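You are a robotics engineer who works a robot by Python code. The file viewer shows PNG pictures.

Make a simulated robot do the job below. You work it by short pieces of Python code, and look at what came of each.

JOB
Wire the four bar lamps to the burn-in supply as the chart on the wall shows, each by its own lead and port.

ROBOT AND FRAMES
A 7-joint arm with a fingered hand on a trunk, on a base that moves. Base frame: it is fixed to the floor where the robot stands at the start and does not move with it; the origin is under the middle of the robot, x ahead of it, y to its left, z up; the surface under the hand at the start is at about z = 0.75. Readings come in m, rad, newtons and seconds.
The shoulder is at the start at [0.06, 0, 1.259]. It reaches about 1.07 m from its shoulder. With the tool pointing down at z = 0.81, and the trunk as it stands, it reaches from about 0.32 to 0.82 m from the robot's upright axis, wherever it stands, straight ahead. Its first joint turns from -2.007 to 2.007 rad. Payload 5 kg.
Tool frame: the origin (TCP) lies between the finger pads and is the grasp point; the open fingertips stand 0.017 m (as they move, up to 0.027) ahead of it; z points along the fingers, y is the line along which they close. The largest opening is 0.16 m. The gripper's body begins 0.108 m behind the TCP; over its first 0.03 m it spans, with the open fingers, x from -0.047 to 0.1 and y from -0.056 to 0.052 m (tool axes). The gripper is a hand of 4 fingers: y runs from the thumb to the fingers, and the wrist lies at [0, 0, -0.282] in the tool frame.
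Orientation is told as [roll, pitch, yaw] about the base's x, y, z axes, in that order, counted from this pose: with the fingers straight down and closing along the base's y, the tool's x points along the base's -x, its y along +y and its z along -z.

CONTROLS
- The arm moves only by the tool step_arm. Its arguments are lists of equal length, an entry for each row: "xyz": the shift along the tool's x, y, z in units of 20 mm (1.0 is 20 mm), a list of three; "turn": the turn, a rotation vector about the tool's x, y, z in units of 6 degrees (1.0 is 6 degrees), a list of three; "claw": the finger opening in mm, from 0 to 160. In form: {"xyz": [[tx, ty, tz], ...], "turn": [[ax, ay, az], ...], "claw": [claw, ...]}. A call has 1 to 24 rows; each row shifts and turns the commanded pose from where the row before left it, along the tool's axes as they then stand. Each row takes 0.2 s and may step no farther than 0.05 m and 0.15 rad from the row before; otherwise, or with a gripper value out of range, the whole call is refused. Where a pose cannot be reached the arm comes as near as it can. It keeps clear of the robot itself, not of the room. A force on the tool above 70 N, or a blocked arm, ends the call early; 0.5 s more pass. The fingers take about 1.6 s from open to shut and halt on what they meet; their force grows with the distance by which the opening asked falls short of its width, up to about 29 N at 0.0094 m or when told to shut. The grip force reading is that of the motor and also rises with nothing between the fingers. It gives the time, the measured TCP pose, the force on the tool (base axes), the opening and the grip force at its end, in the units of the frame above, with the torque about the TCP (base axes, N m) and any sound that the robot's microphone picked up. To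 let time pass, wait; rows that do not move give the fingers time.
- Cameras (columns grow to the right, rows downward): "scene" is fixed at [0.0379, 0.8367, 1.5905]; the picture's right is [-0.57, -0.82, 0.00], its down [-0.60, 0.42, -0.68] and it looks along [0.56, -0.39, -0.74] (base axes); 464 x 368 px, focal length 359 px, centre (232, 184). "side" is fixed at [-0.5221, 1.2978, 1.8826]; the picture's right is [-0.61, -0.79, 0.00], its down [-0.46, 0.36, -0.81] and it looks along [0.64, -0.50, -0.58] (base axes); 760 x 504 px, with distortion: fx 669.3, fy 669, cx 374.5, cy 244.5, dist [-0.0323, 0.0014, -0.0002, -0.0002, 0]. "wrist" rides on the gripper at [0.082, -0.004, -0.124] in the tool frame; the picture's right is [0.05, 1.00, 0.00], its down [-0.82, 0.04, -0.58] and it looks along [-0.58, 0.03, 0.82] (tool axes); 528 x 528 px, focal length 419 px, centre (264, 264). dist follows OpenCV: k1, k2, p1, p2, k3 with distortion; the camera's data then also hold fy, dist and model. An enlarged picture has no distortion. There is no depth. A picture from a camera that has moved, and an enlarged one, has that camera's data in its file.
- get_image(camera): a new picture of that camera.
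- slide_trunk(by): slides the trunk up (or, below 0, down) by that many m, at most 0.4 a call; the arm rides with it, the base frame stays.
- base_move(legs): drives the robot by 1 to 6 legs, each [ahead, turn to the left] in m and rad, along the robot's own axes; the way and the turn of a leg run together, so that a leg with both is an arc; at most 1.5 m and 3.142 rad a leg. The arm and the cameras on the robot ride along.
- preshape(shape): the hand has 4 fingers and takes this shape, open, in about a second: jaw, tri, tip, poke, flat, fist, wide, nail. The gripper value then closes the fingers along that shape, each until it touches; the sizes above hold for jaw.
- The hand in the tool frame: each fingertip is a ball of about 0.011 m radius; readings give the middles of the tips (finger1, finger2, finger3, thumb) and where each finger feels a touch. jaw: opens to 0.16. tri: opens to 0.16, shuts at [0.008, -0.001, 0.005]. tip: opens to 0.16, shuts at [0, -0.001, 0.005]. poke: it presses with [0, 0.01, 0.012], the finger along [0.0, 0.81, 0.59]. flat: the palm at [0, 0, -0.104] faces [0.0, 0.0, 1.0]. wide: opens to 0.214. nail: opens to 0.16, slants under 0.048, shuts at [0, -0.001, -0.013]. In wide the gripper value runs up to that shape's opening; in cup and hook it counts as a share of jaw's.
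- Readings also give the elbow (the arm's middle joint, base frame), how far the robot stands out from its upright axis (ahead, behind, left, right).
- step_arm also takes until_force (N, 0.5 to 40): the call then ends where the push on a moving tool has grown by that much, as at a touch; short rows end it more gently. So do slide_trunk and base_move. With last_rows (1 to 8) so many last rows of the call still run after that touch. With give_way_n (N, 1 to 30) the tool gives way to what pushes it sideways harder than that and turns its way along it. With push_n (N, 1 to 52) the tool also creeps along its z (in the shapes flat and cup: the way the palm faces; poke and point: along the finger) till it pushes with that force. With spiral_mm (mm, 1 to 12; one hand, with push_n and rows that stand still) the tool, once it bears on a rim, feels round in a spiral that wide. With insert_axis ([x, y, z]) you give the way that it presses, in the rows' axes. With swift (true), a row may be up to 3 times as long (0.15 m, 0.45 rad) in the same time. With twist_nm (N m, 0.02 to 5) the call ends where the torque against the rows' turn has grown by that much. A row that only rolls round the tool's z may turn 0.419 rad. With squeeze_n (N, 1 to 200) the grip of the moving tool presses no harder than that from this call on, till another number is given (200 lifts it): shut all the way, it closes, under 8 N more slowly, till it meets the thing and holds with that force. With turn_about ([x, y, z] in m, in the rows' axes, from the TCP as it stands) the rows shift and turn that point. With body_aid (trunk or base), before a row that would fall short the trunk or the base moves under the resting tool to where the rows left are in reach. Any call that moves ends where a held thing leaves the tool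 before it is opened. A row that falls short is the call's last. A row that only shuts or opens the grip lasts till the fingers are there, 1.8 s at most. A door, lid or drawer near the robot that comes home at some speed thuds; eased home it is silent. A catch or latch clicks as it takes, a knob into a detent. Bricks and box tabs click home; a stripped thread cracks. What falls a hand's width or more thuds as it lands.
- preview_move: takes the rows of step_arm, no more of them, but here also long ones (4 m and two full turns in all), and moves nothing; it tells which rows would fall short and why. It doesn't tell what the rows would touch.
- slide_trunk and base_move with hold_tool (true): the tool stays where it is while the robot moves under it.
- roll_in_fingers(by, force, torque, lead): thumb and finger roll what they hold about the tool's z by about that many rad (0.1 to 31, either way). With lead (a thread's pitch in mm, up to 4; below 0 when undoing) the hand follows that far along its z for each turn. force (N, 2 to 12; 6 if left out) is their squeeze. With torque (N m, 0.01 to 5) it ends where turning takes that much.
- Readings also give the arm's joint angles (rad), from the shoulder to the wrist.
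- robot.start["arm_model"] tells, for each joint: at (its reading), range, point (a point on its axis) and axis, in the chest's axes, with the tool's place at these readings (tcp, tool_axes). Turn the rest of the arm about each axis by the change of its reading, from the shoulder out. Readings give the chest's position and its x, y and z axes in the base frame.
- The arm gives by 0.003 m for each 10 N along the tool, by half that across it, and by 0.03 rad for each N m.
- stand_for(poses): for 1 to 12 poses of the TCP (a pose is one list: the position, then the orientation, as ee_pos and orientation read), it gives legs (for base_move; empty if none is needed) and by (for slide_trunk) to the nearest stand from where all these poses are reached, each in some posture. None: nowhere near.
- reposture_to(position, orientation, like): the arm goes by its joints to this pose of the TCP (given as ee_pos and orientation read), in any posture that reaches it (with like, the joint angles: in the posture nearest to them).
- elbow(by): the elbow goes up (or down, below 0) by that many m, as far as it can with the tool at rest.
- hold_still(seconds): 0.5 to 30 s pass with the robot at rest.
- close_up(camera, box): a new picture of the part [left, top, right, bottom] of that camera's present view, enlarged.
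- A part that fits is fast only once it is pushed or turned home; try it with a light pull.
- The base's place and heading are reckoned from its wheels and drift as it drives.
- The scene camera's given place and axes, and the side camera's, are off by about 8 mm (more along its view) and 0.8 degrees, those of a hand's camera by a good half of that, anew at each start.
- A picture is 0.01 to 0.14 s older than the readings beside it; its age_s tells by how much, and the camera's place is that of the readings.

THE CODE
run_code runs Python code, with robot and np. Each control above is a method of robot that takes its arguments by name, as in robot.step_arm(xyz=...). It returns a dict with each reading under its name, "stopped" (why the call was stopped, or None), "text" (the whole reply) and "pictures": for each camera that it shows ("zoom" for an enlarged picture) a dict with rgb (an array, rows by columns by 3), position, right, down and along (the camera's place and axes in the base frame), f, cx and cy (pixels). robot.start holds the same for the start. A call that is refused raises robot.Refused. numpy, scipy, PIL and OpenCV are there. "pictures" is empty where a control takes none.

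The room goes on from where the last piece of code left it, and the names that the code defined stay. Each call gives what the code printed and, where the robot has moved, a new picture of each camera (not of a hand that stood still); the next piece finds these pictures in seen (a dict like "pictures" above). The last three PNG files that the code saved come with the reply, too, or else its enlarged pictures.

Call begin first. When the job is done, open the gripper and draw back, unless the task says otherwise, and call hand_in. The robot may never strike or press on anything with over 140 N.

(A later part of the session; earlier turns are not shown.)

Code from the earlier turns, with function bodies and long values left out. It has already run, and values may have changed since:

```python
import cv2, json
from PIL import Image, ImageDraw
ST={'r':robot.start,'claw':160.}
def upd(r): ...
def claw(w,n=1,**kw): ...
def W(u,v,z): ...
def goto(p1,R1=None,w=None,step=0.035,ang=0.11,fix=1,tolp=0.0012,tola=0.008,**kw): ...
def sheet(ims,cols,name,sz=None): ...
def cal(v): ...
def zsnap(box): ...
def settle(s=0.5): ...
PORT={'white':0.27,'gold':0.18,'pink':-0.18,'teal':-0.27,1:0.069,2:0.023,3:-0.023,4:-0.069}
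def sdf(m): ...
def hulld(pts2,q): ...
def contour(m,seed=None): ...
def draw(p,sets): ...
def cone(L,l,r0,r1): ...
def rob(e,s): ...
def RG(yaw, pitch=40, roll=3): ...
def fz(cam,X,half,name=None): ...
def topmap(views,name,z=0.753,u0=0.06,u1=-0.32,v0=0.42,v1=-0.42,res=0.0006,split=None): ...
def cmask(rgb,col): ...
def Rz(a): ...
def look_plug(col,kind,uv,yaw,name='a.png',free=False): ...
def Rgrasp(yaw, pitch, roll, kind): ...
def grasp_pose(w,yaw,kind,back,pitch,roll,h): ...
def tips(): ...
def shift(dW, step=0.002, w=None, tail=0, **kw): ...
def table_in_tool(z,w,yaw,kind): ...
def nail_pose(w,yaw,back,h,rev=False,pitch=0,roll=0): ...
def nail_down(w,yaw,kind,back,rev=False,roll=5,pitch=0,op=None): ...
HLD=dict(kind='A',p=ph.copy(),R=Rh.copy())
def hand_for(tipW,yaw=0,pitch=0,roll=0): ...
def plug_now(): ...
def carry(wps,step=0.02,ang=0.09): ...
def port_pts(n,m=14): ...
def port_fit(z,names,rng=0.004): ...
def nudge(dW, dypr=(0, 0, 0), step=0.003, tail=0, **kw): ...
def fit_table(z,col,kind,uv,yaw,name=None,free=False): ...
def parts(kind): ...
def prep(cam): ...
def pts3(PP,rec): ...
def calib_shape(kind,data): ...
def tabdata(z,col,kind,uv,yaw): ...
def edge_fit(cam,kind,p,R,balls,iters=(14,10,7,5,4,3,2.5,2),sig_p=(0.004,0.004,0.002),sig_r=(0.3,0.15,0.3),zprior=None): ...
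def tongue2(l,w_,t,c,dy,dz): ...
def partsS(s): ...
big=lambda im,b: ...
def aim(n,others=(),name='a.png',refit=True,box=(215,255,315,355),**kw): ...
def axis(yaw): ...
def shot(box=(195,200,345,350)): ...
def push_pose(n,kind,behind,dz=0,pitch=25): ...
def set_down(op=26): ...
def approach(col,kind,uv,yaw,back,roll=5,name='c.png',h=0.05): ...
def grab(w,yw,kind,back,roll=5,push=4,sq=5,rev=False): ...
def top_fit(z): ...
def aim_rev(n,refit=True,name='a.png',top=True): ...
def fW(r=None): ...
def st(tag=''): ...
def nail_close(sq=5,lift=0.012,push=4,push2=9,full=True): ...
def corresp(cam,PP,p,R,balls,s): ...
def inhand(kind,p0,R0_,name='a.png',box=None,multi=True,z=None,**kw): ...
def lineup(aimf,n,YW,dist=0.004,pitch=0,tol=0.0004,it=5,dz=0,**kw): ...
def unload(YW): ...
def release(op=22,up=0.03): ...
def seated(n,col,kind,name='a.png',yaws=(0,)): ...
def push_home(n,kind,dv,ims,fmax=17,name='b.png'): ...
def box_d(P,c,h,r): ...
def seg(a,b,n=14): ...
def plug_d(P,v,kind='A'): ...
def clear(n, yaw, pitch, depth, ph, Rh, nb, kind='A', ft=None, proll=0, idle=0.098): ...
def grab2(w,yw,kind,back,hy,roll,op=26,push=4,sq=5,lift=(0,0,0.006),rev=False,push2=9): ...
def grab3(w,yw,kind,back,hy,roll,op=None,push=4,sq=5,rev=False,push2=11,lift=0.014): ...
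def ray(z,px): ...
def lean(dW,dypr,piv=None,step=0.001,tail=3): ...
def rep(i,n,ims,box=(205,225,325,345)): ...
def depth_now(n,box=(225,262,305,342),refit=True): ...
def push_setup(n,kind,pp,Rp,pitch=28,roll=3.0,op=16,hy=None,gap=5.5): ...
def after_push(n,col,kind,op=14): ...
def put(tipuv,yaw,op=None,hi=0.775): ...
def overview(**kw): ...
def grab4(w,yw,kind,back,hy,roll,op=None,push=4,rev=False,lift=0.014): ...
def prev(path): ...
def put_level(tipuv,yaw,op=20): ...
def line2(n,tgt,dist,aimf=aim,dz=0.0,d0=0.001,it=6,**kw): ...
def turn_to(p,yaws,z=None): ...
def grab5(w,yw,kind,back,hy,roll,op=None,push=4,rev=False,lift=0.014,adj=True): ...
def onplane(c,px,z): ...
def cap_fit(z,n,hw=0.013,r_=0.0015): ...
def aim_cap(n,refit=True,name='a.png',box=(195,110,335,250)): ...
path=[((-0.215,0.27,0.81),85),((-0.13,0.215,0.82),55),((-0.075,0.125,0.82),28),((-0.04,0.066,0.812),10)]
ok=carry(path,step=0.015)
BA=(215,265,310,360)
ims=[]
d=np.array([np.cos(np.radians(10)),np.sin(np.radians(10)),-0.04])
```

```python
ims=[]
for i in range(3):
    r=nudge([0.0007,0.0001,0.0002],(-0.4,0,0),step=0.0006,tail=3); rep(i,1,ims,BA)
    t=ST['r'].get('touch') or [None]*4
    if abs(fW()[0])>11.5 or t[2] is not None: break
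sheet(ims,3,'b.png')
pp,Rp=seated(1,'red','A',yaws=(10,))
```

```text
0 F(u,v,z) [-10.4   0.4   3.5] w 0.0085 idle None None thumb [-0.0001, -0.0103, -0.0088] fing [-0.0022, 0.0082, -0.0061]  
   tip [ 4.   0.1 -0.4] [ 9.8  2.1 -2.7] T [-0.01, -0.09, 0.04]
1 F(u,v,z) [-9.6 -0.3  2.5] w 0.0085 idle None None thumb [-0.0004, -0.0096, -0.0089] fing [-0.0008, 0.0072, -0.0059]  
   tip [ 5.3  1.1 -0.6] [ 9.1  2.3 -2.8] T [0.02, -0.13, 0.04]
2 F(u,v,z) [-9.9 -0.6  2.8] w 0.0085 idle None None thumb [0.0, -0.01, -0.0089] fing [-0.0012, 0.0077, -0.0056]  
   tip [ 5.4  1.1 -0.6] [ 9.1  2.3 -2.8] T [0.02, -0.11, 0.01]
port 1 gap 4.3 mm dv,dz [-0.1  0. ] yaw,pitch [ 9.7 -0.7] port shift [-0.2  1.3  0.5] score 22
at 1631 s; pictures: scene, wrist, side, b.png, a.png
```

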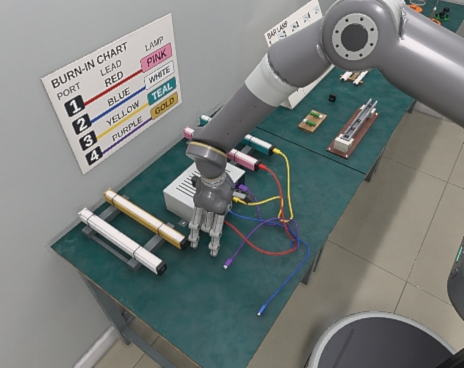

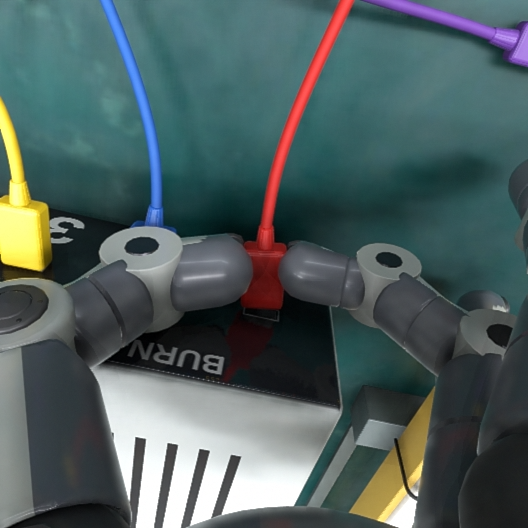

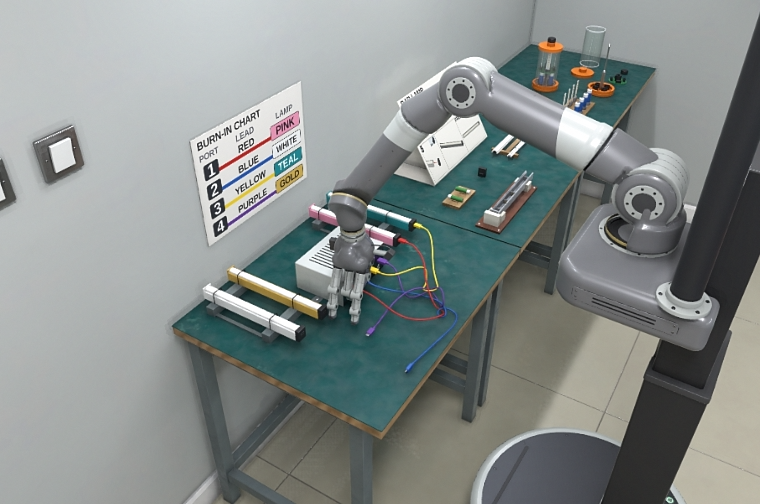

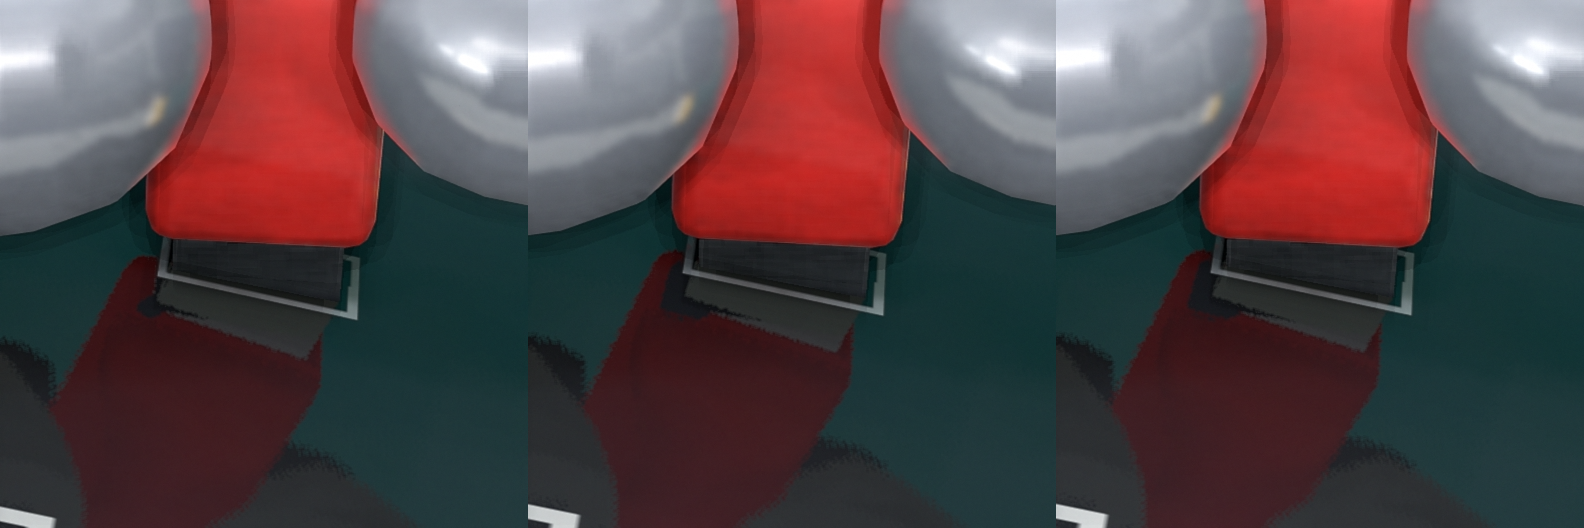

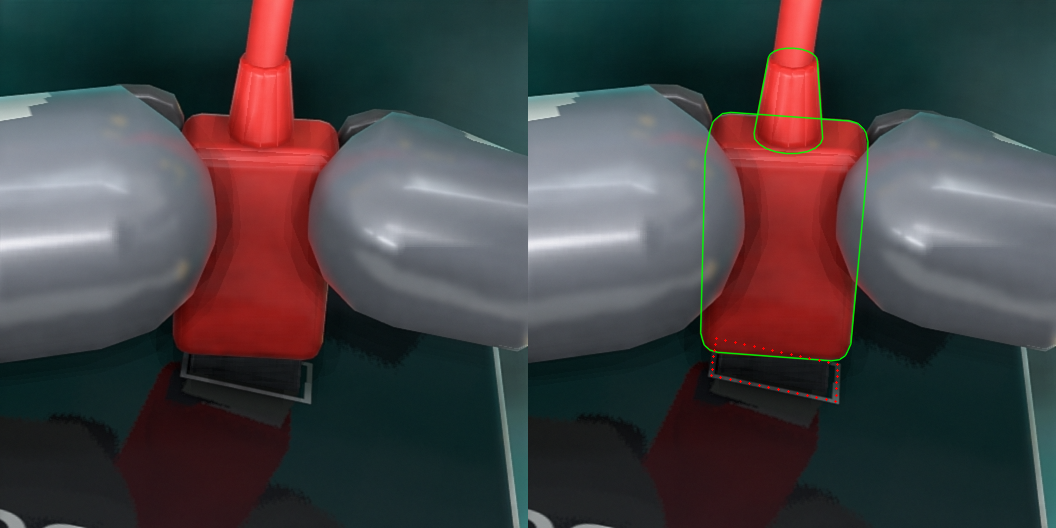

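```python
ims=[]
r=shift([0.0008,0.0001,0.0007],0.0006,tail=3); rep('p',1,ims,BA)
for i in range(4):
    F=fW()
    if np.linalg.norm(F)<3.3: break
    r=shift(np.clip(F*0.00025,-0.002,0.002),0.0008,tail=3); st('unload')
r=claw(13,3); st('open13'); ims.append(shot(BA))
r=claw(16.5,3); st('open16'); ims.append(shot(BA))
r=shift([-0.001,0,0.012],0.002); st('up1'); r=shift([-0.004,0,0.035],0.006); st('up2')
r=goto(W(-0.035,PORT[1],0.87),RG(0,-3,0),w=50,fix=0)
sheet(ims,3,'b.png')
pp,Rp=seated(1,'red','A',yaws=(9,2,-5))
```

```text
p F(u,v,z) [-11.7  -0.5   1.9] w 0.0085 idle None [-0.04, 0.095, -0.0218] thumb [-0.0001, -0.0103, -0.0088] fing [-0.001, 0.0069, -0.0062]  
   tip [ 5.7  1.2 -0.2] [ 9.1  2.3 -2.8] T [0.0, -0.1, 0.06]
unload F(u,v,z) [-7.8  0.2 -0.5] w 0.0084 idle None [-0.04, 0.0948, -0.0213] thumb [0.0004, -0.0096, -0.0097] fing [-0.0012, 0.007, -0.006]  
unload F(u,v,z) [-5.1  1.3  1.1] w 0.0084 idle None None thumb [0.0004, -0.0082, -0.0087] fing [-0.002, 0.0066, -0.0055]  
unload F(u,v,z) [-2.1  1.6 -0.4] w 0.0084 idle None [-0.0401, 0.0951, -0.0227] thumb [0.0001, -0.0092, -0.0092] fing [-0.0017, 0.007, -0.0053]  
open13 F(u,v,z) [-1.1  0.5 -0.1] w 0.0135 idle None [-0.0397, 0.096, -0.0218] thumb [0.0003, -0.0091, -0.0092] fing [-0.0002, 0.0074, -0.0101]  
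open16 F(u,v,z) [-0.3 -0.4  0.3] w 0.0163 idle None [-0.0399, 0.0941, -0.0226] thumb None fing None  
up1 F(u,v,z) [-0.1 -0.4 -0.7] w 0.017 idle None None thumb None fing None  
up2 F(u,v,z) [ 0.2 -0.2  0.6] w 0.017 idle None None thumb None fing None  
port 1 gap 3.8 mm dv,dz [-0.3  0. ] yaw,pitch [10.   0.3] port shift [0.  0.4 0.2] score 29
at 1643 s; pictures: scene, wrist, side, b.png, a.png
```

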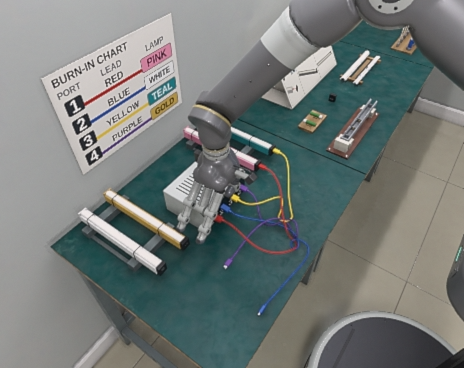

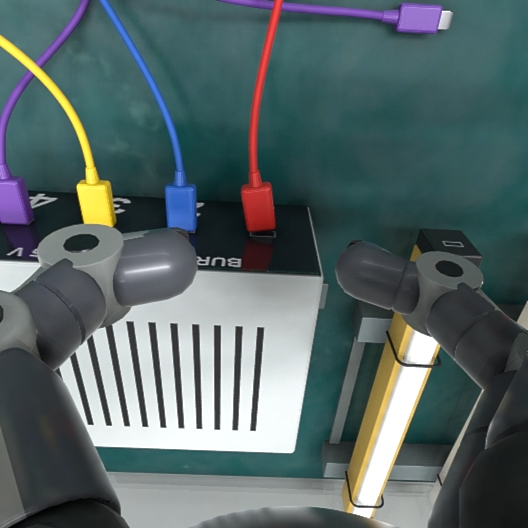

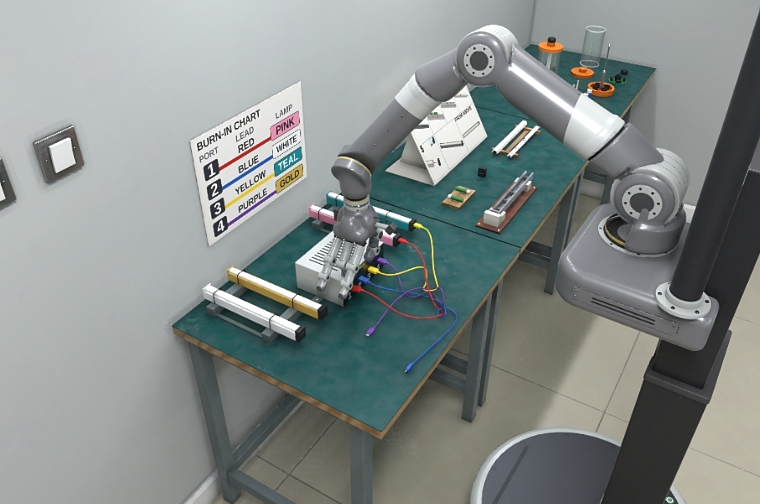

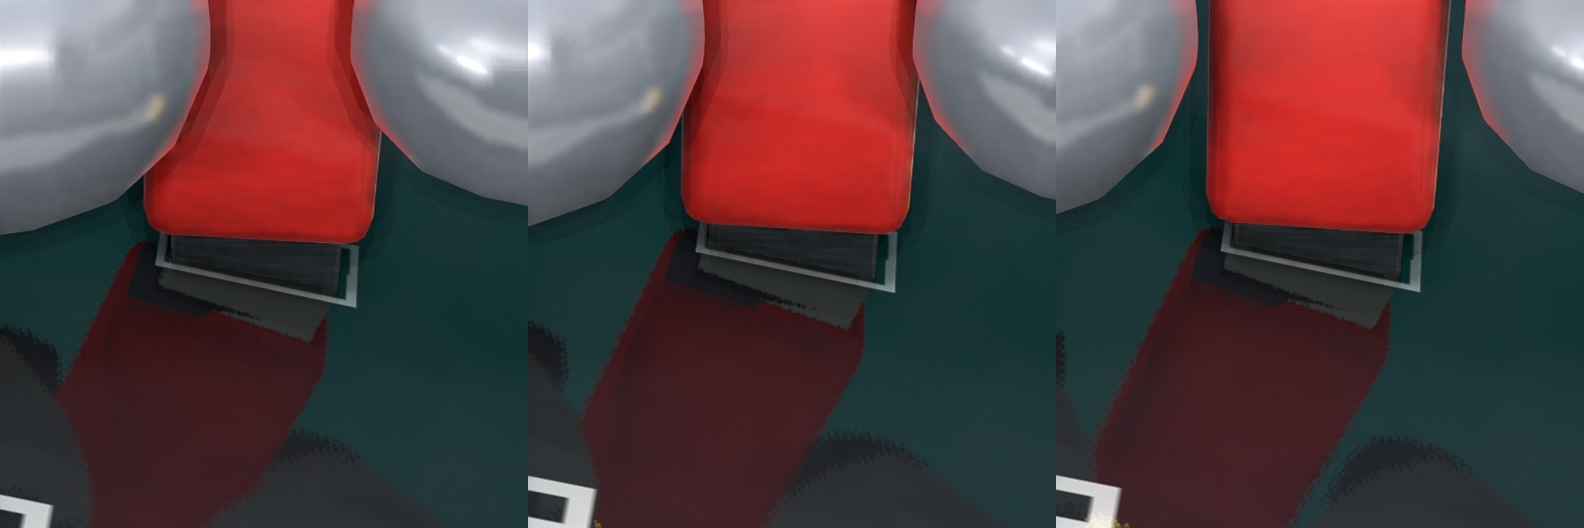

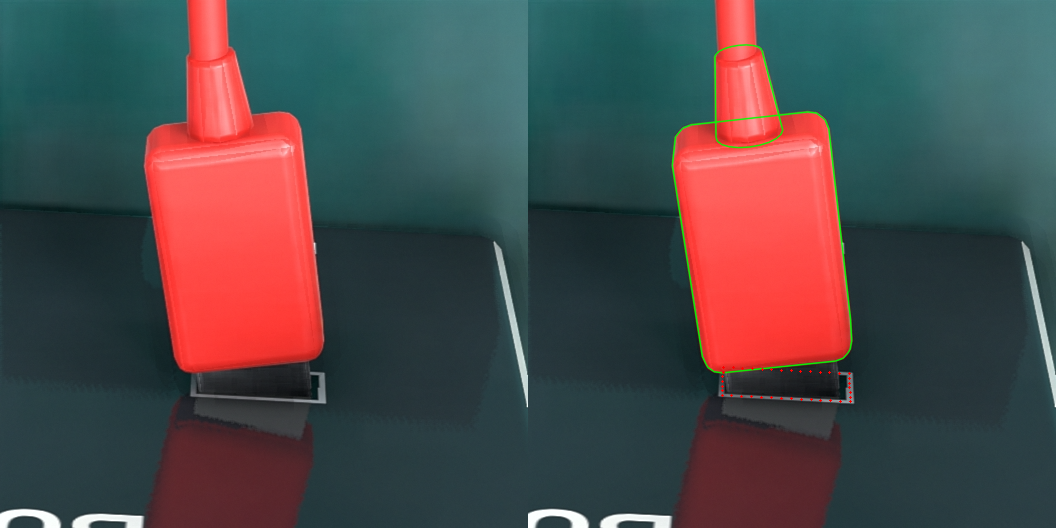

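```python
r=goto(W(-0.075,PORT[1],0.88),RG(3,15,0),fix=0)
upd(robot.preshape(shape='tip'))
ims,yaw=push_setup(1,'A',pp,Rp,28,0,op=14,hy=4)
if fW()[0]>-1.5:
    r=shift(0.004*axis(yaw),0.0007,until_force=3.5); st('touch2')
sheet(ims,2,'a.png')
```

```text
above F(u,v,z) [0.7 0.3 0.4] w 0.0141 idle None None thumb None fing None  
down F(u,v,z) [ 0.1 -0.4 -0.1] w 0.0145 idle None None thumb None fing None  
[[-0.0888  0.1838  0.7974]
 [-0.0437  0.0804  0.7932]
 [-0.0355  0.1887  0.8262]
 [-0.0422  0.0429  0.7954]]
closed F(u,v,z) [ 0.1 -0.1 -0.2] w 0.0049 idle None None thumb None fing None  
touch F(u,v,z) [-1.3 -0.  -0.6] w 0.0025 idle None None thumb [-0.0018, -0.003, 0.0073] fing [-0.0064, 0.0064, 0.0086] stop 
touch2 F(u,v,z) [-2.4  1.  -0.2] w 0.0025 idle None None thumb [-0.002, -0.0036, 0.0058] fing [-0.0065, 0.0071, 0.01] stop
at 1656 s; pictures: scene, wrist, side, a.png
```

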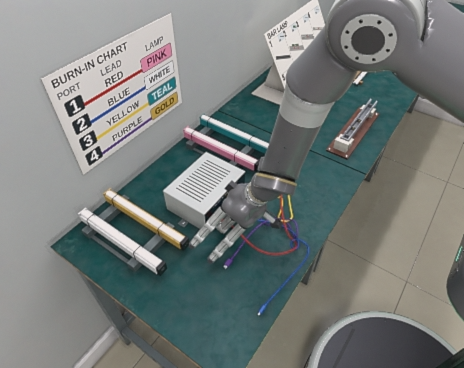

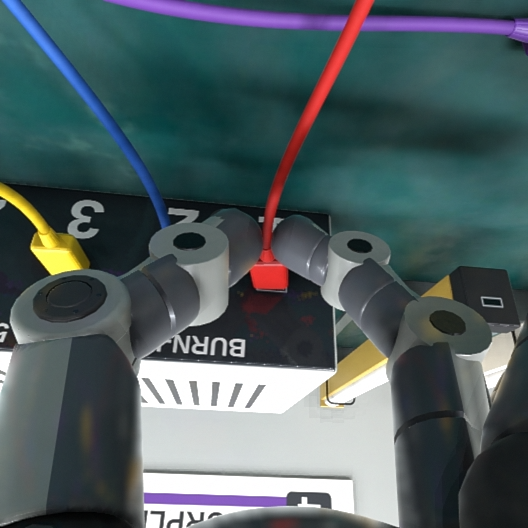

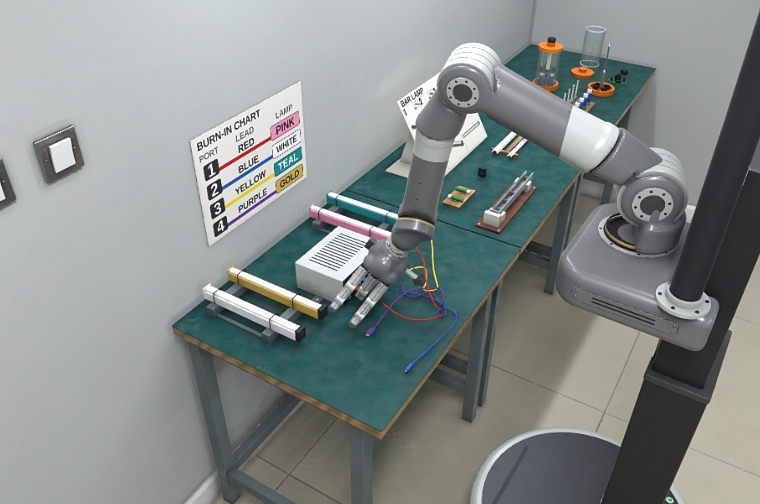

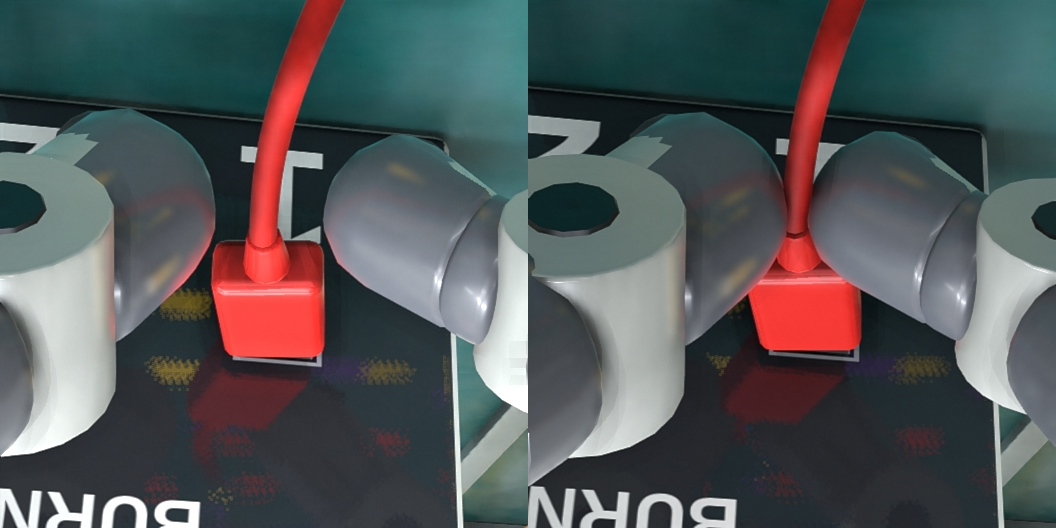

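```python
push_home(1,'A',0.038*np.sin(np.radians(yaw)),ims,fmax=16)
pp,Rp=after_push(1,'red','A')
r=goto(W(-0.04,0.02,0.885),RG(0,-3,0),w=130,fix=0); settle()
z=cal(zsnap((130,170,400,290))); Image.fromarray(cv2.resize(z['rgb'],None,fx=2.4,fy=2.4,interpolation=cv2.INTER_CUBIC)).save('c.png')
```

```text
0 F(u,v,z) [-4.7 -0.4 -0.2] w 0.0025 idle None None thumb [-0.0026, -0.0029, 0.0062] fing [-0.006, 0.0065, 0.0093]  
1 F(u,v,z) [-6.8 -0.4  0. ] w 0.003 idle None None thumb [-0.0045, -0.0053, 0.0067] fing [-0.0064, 0.0067, 0.0091]  
2 F(u,v,z) [-8.7 -1.3  0.4] w 0.003 idle None None thumb [-0.0067, -0.0082, 0.0082] fing [-0.0057, 0.0072, 0.0088]  
3 F(u,v,z) [-10.1  -1.5  -0.4] w 0.0031 idle None None thumb [-0.0078, -0.0085, 0.0081] fing [-0.0064, 0.0052, 0.0087]  
4 F(u,v,z) [-10.8  -1.5   0. ] w 0.0031 idle None None thumb [-0.0086, -0.008, 0.0071] fing [-0.0056, 0.0058, 0.0092]  
5 F(u,v,z) [-8.8 -1.1 -0.1] w 0.0031 idle None None thumb [-0.0067, -0.008, 0.008] fing [-0.0049, 0.0051, 0.009]  snap
6 F(u,v,z) [-11.7  -0.1  -0.1] w 0.0031 idle None None thumb [-0.0069, -0.0077, 0.0068] fing [-0.0048, 0.0074, 0.0086]  
7 F(u,v,z) [-14.8  -0.4   0.5] w 0.0031 idle None None thumb [-0.0065, -0.0074, 0.0076] fing [-0.0058, 0.0084, 0.009]  
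8 F(u,v,z) [-17.5  -0.8   1. ] w 0.0037 idle None None thumb [-0.0067, -0.0073, 0.0072] fing [-0.0071, 0.0085, 0.0091]  
snapped True
back F(u,v,z) [-5.4 -2.8  1.1] w 0.0031 idle None None thumb [-0.0071, -0.0079, 0.0085] fing [-0.0042, 0.0062, 0.0092]  
up F(u,v,z) [ 0.   0.1 -0.1] w 0.0146 idle None None thumb None fing None  
port 1 gap -1.1 mm dv,dz [-0.4  0. ] yaw,pitch [0.3 3.4] port shift [-0.   1.  -2.4] score 3
at 1676 s; pictures: scene, wrist, side, b.png, a.png, c.png
```

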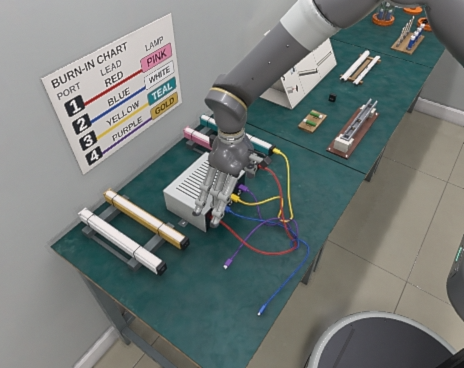

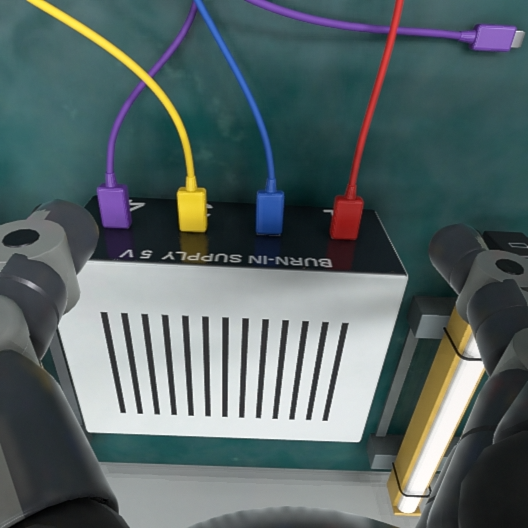

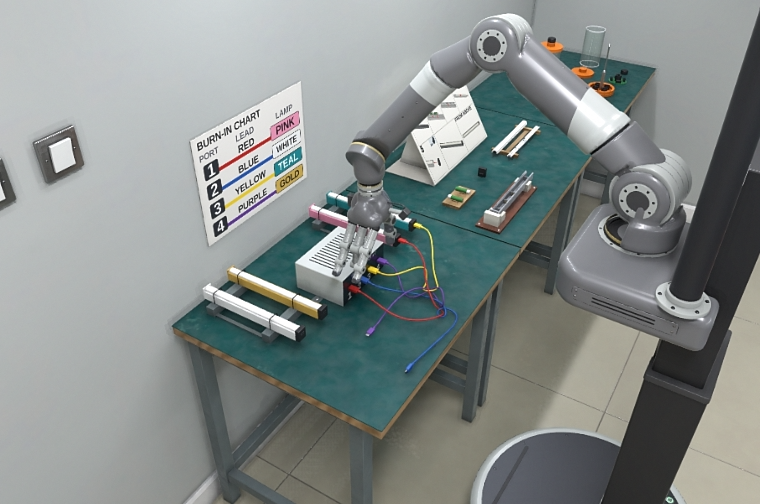

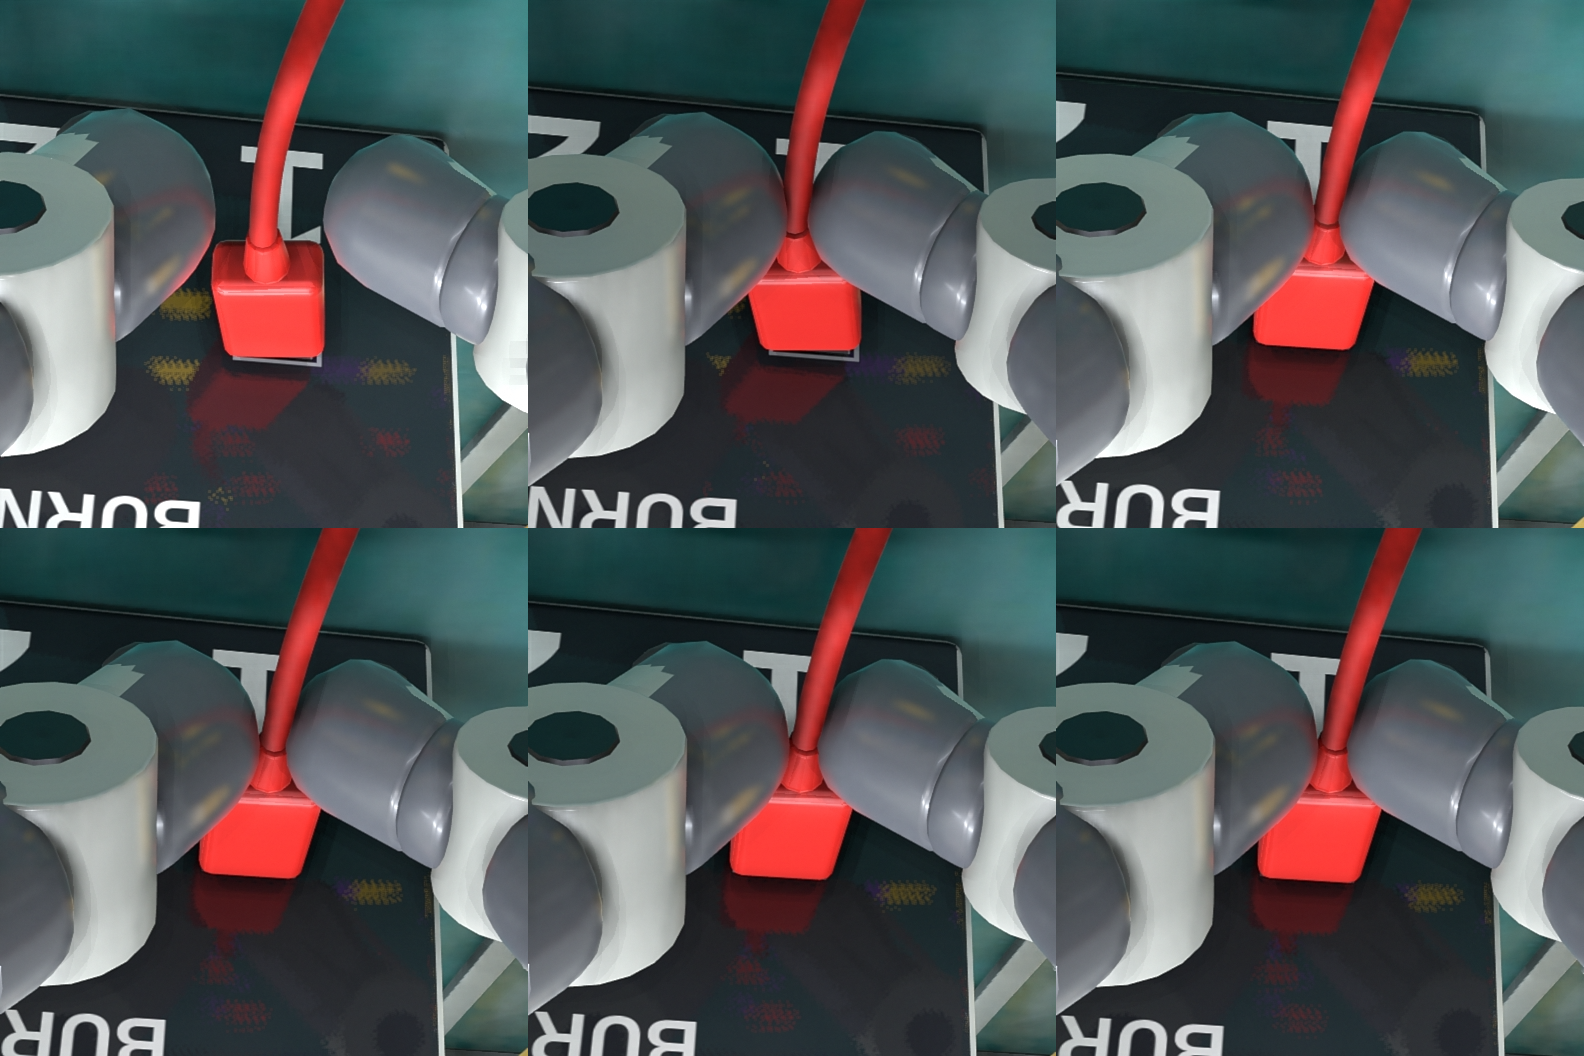

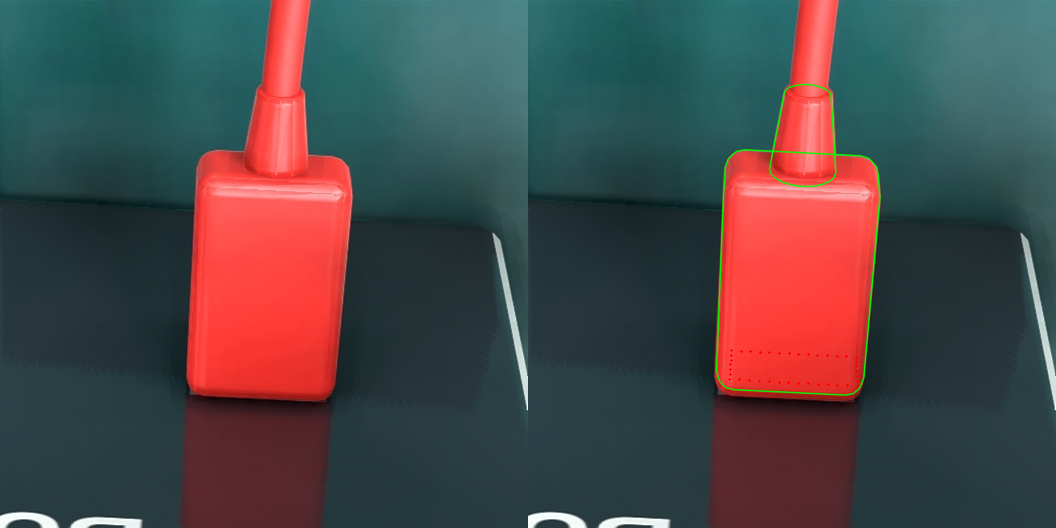

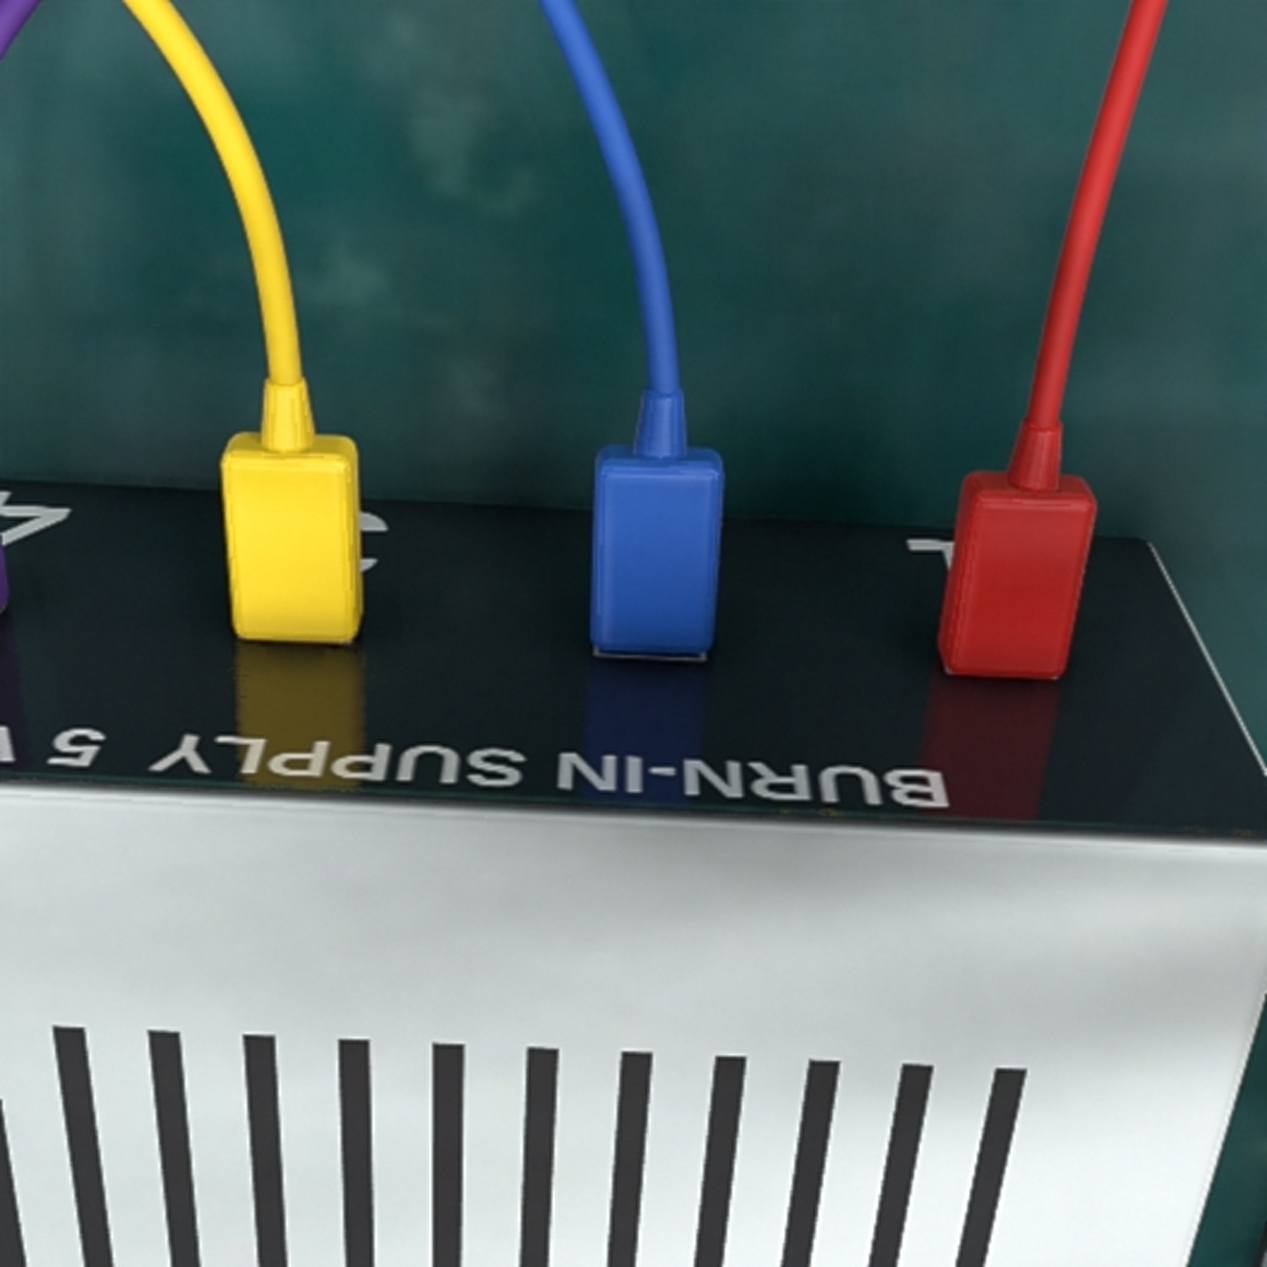

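```python
r=goto(W(-0.035,PORT[2],0.865),RG(0,-3,0),w=50,fix=0)
pp,Rp=seated(2,'blue','A',name='c.png',yaws=(0,))
r=goto(W(-0.07,PORT[2],0.885),RG(0,15,1),fix=0)
ims,yaw=push_setup(2,'A',pp,Rp,28,1,op=14,hy=0)
if fW()[0]>-1.5:
    r=shift(0.004*axis(yaw),0.0007,until_force=3.5); st('touch2')
sheet(ims,2,'a.png')
```

```text
port 2 gap 0.4 mm dv,dz [ 0.1 -0. ] yaw,pitch [ 0.8 -2.4] port shift [-0.   0.6  0.8] score 18
above F(u,v,z) [ 0.7  0.6 -0.3] w 0.013 idle None None thumb None fing None  
down F(u,v,z) [-0.5  0.1 -0.2] w 0.013 idle None None thumb None fing None  
[[-0.0779  0.1473  0.7994]
 [-0.0416  0.0402  0.793 ]
 [-0.0241  0.1441  0.8259]
 [-0.0419  0.0031  0.7942]]
closed F(u,v,z) [-0.2  0.1 -0.1] w 0.005 idle None None thumb None fing None  
touch F(u,v,z) [-1.6  0.5 -0.7] w 0.0064 idle None None thumb [-0.0084, -0.008, 0.0078] fing [-0.0068, 0.0077, 0.0099] stop
at 1688 s; pictures: scene, wrist, side, c.png, a.png
```

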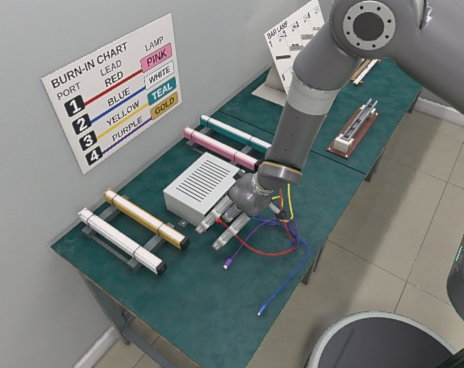

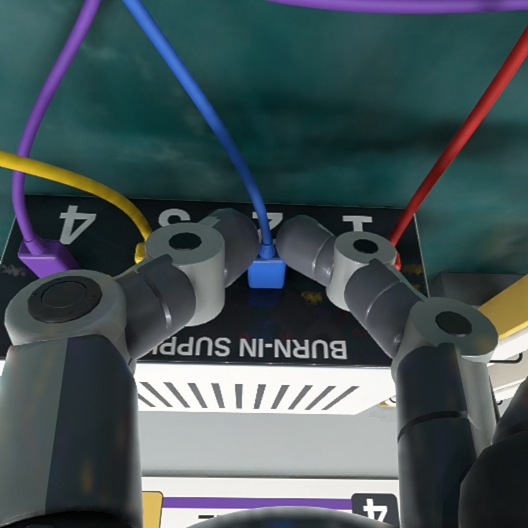

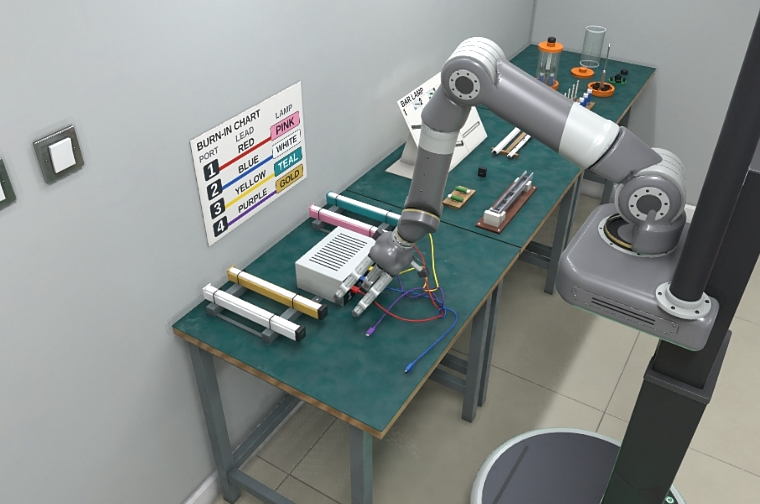

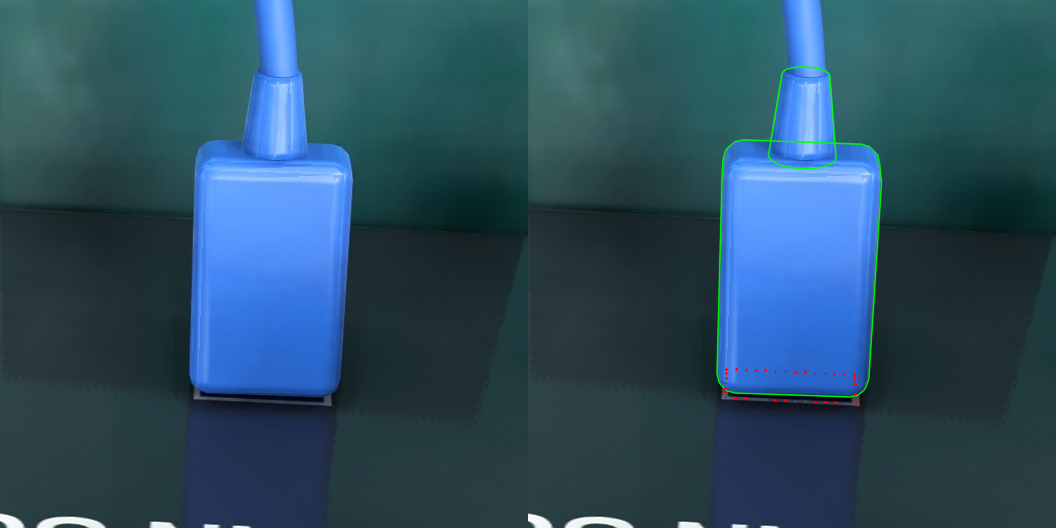

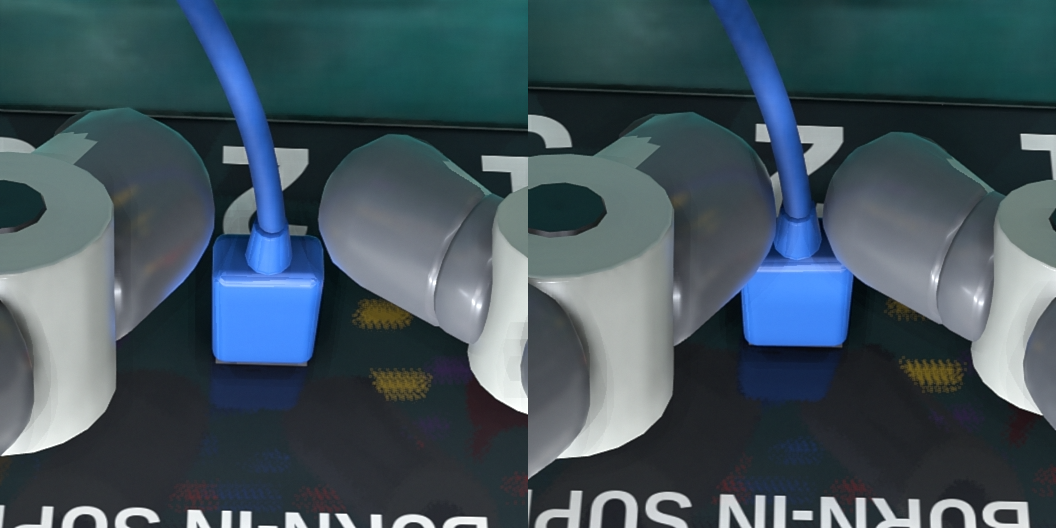

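```python
r=shift([0.0015,0,0.001],0.0007,tail=2); st('p')
push_home(2,'A',0.0,ims,fmax=14)
pp,Rp=after_push(2,'blue','A')
r=goto(W(-0.08,0.02,0.92),RG(0,0,0),fix=0)
upd(robot.preshape(shape='nail'))
overview()
```

```text
p F(u,v,z) [-3.3 -0.  -0.1] w 0.0075 idle None None thumb [-0.006, -0.0076, 0.007] fing [-0.0059, 0.0074, 0.008]  
0 F(u,v,z) [-6.7  0.7  0.3] w 0.0041 idle None None thumb [-0.0075, -0.008, 0.0082] fing [-0.0073, 0.0076, 0.0094]  
1 F(u,v,z) [-8.8  0.6  0.6] w 0.0038 idle None None thumb [-0.0079, -0.0071, 0.0075] fing [-0.0053, 0.0081, 0.0091]  
2 F(u,v,z) [-13.    1.2   0.5] w 0.0041 idle None None thumb [-0.0065, -0.0085, 0.0082] fing [-0.0057, 0.0073, 0.009]  
3 F(u,v,z) [-14.6   0.6   1.2] w 0.0041 idle None None thumb [-0.0071, -0.0079, 0.0072] fing [-0.0056, 0.0079, 0.0092]  
snapped False
back F(u,v,z) [-1.3 -0.3 -0.1] w 0.0033 idle None None thumb [-0.0084, -0.008, 0.0089] fing [-0.0074, 0.0073, 0.01]  
up F(u,v,z) [ 0.1 -0.6 -0.4] w 0.0133 idle None None thumb None fing None  
port 2 gap -1.6 mm dv,dz [-0.2  0. ] yaw,pitch [0.2 1.2] port shift [-0.1  0.7 -3.8] score 3
at 1708 s; pictures: scene, wrist, side, b.png, a.png, map.png
```

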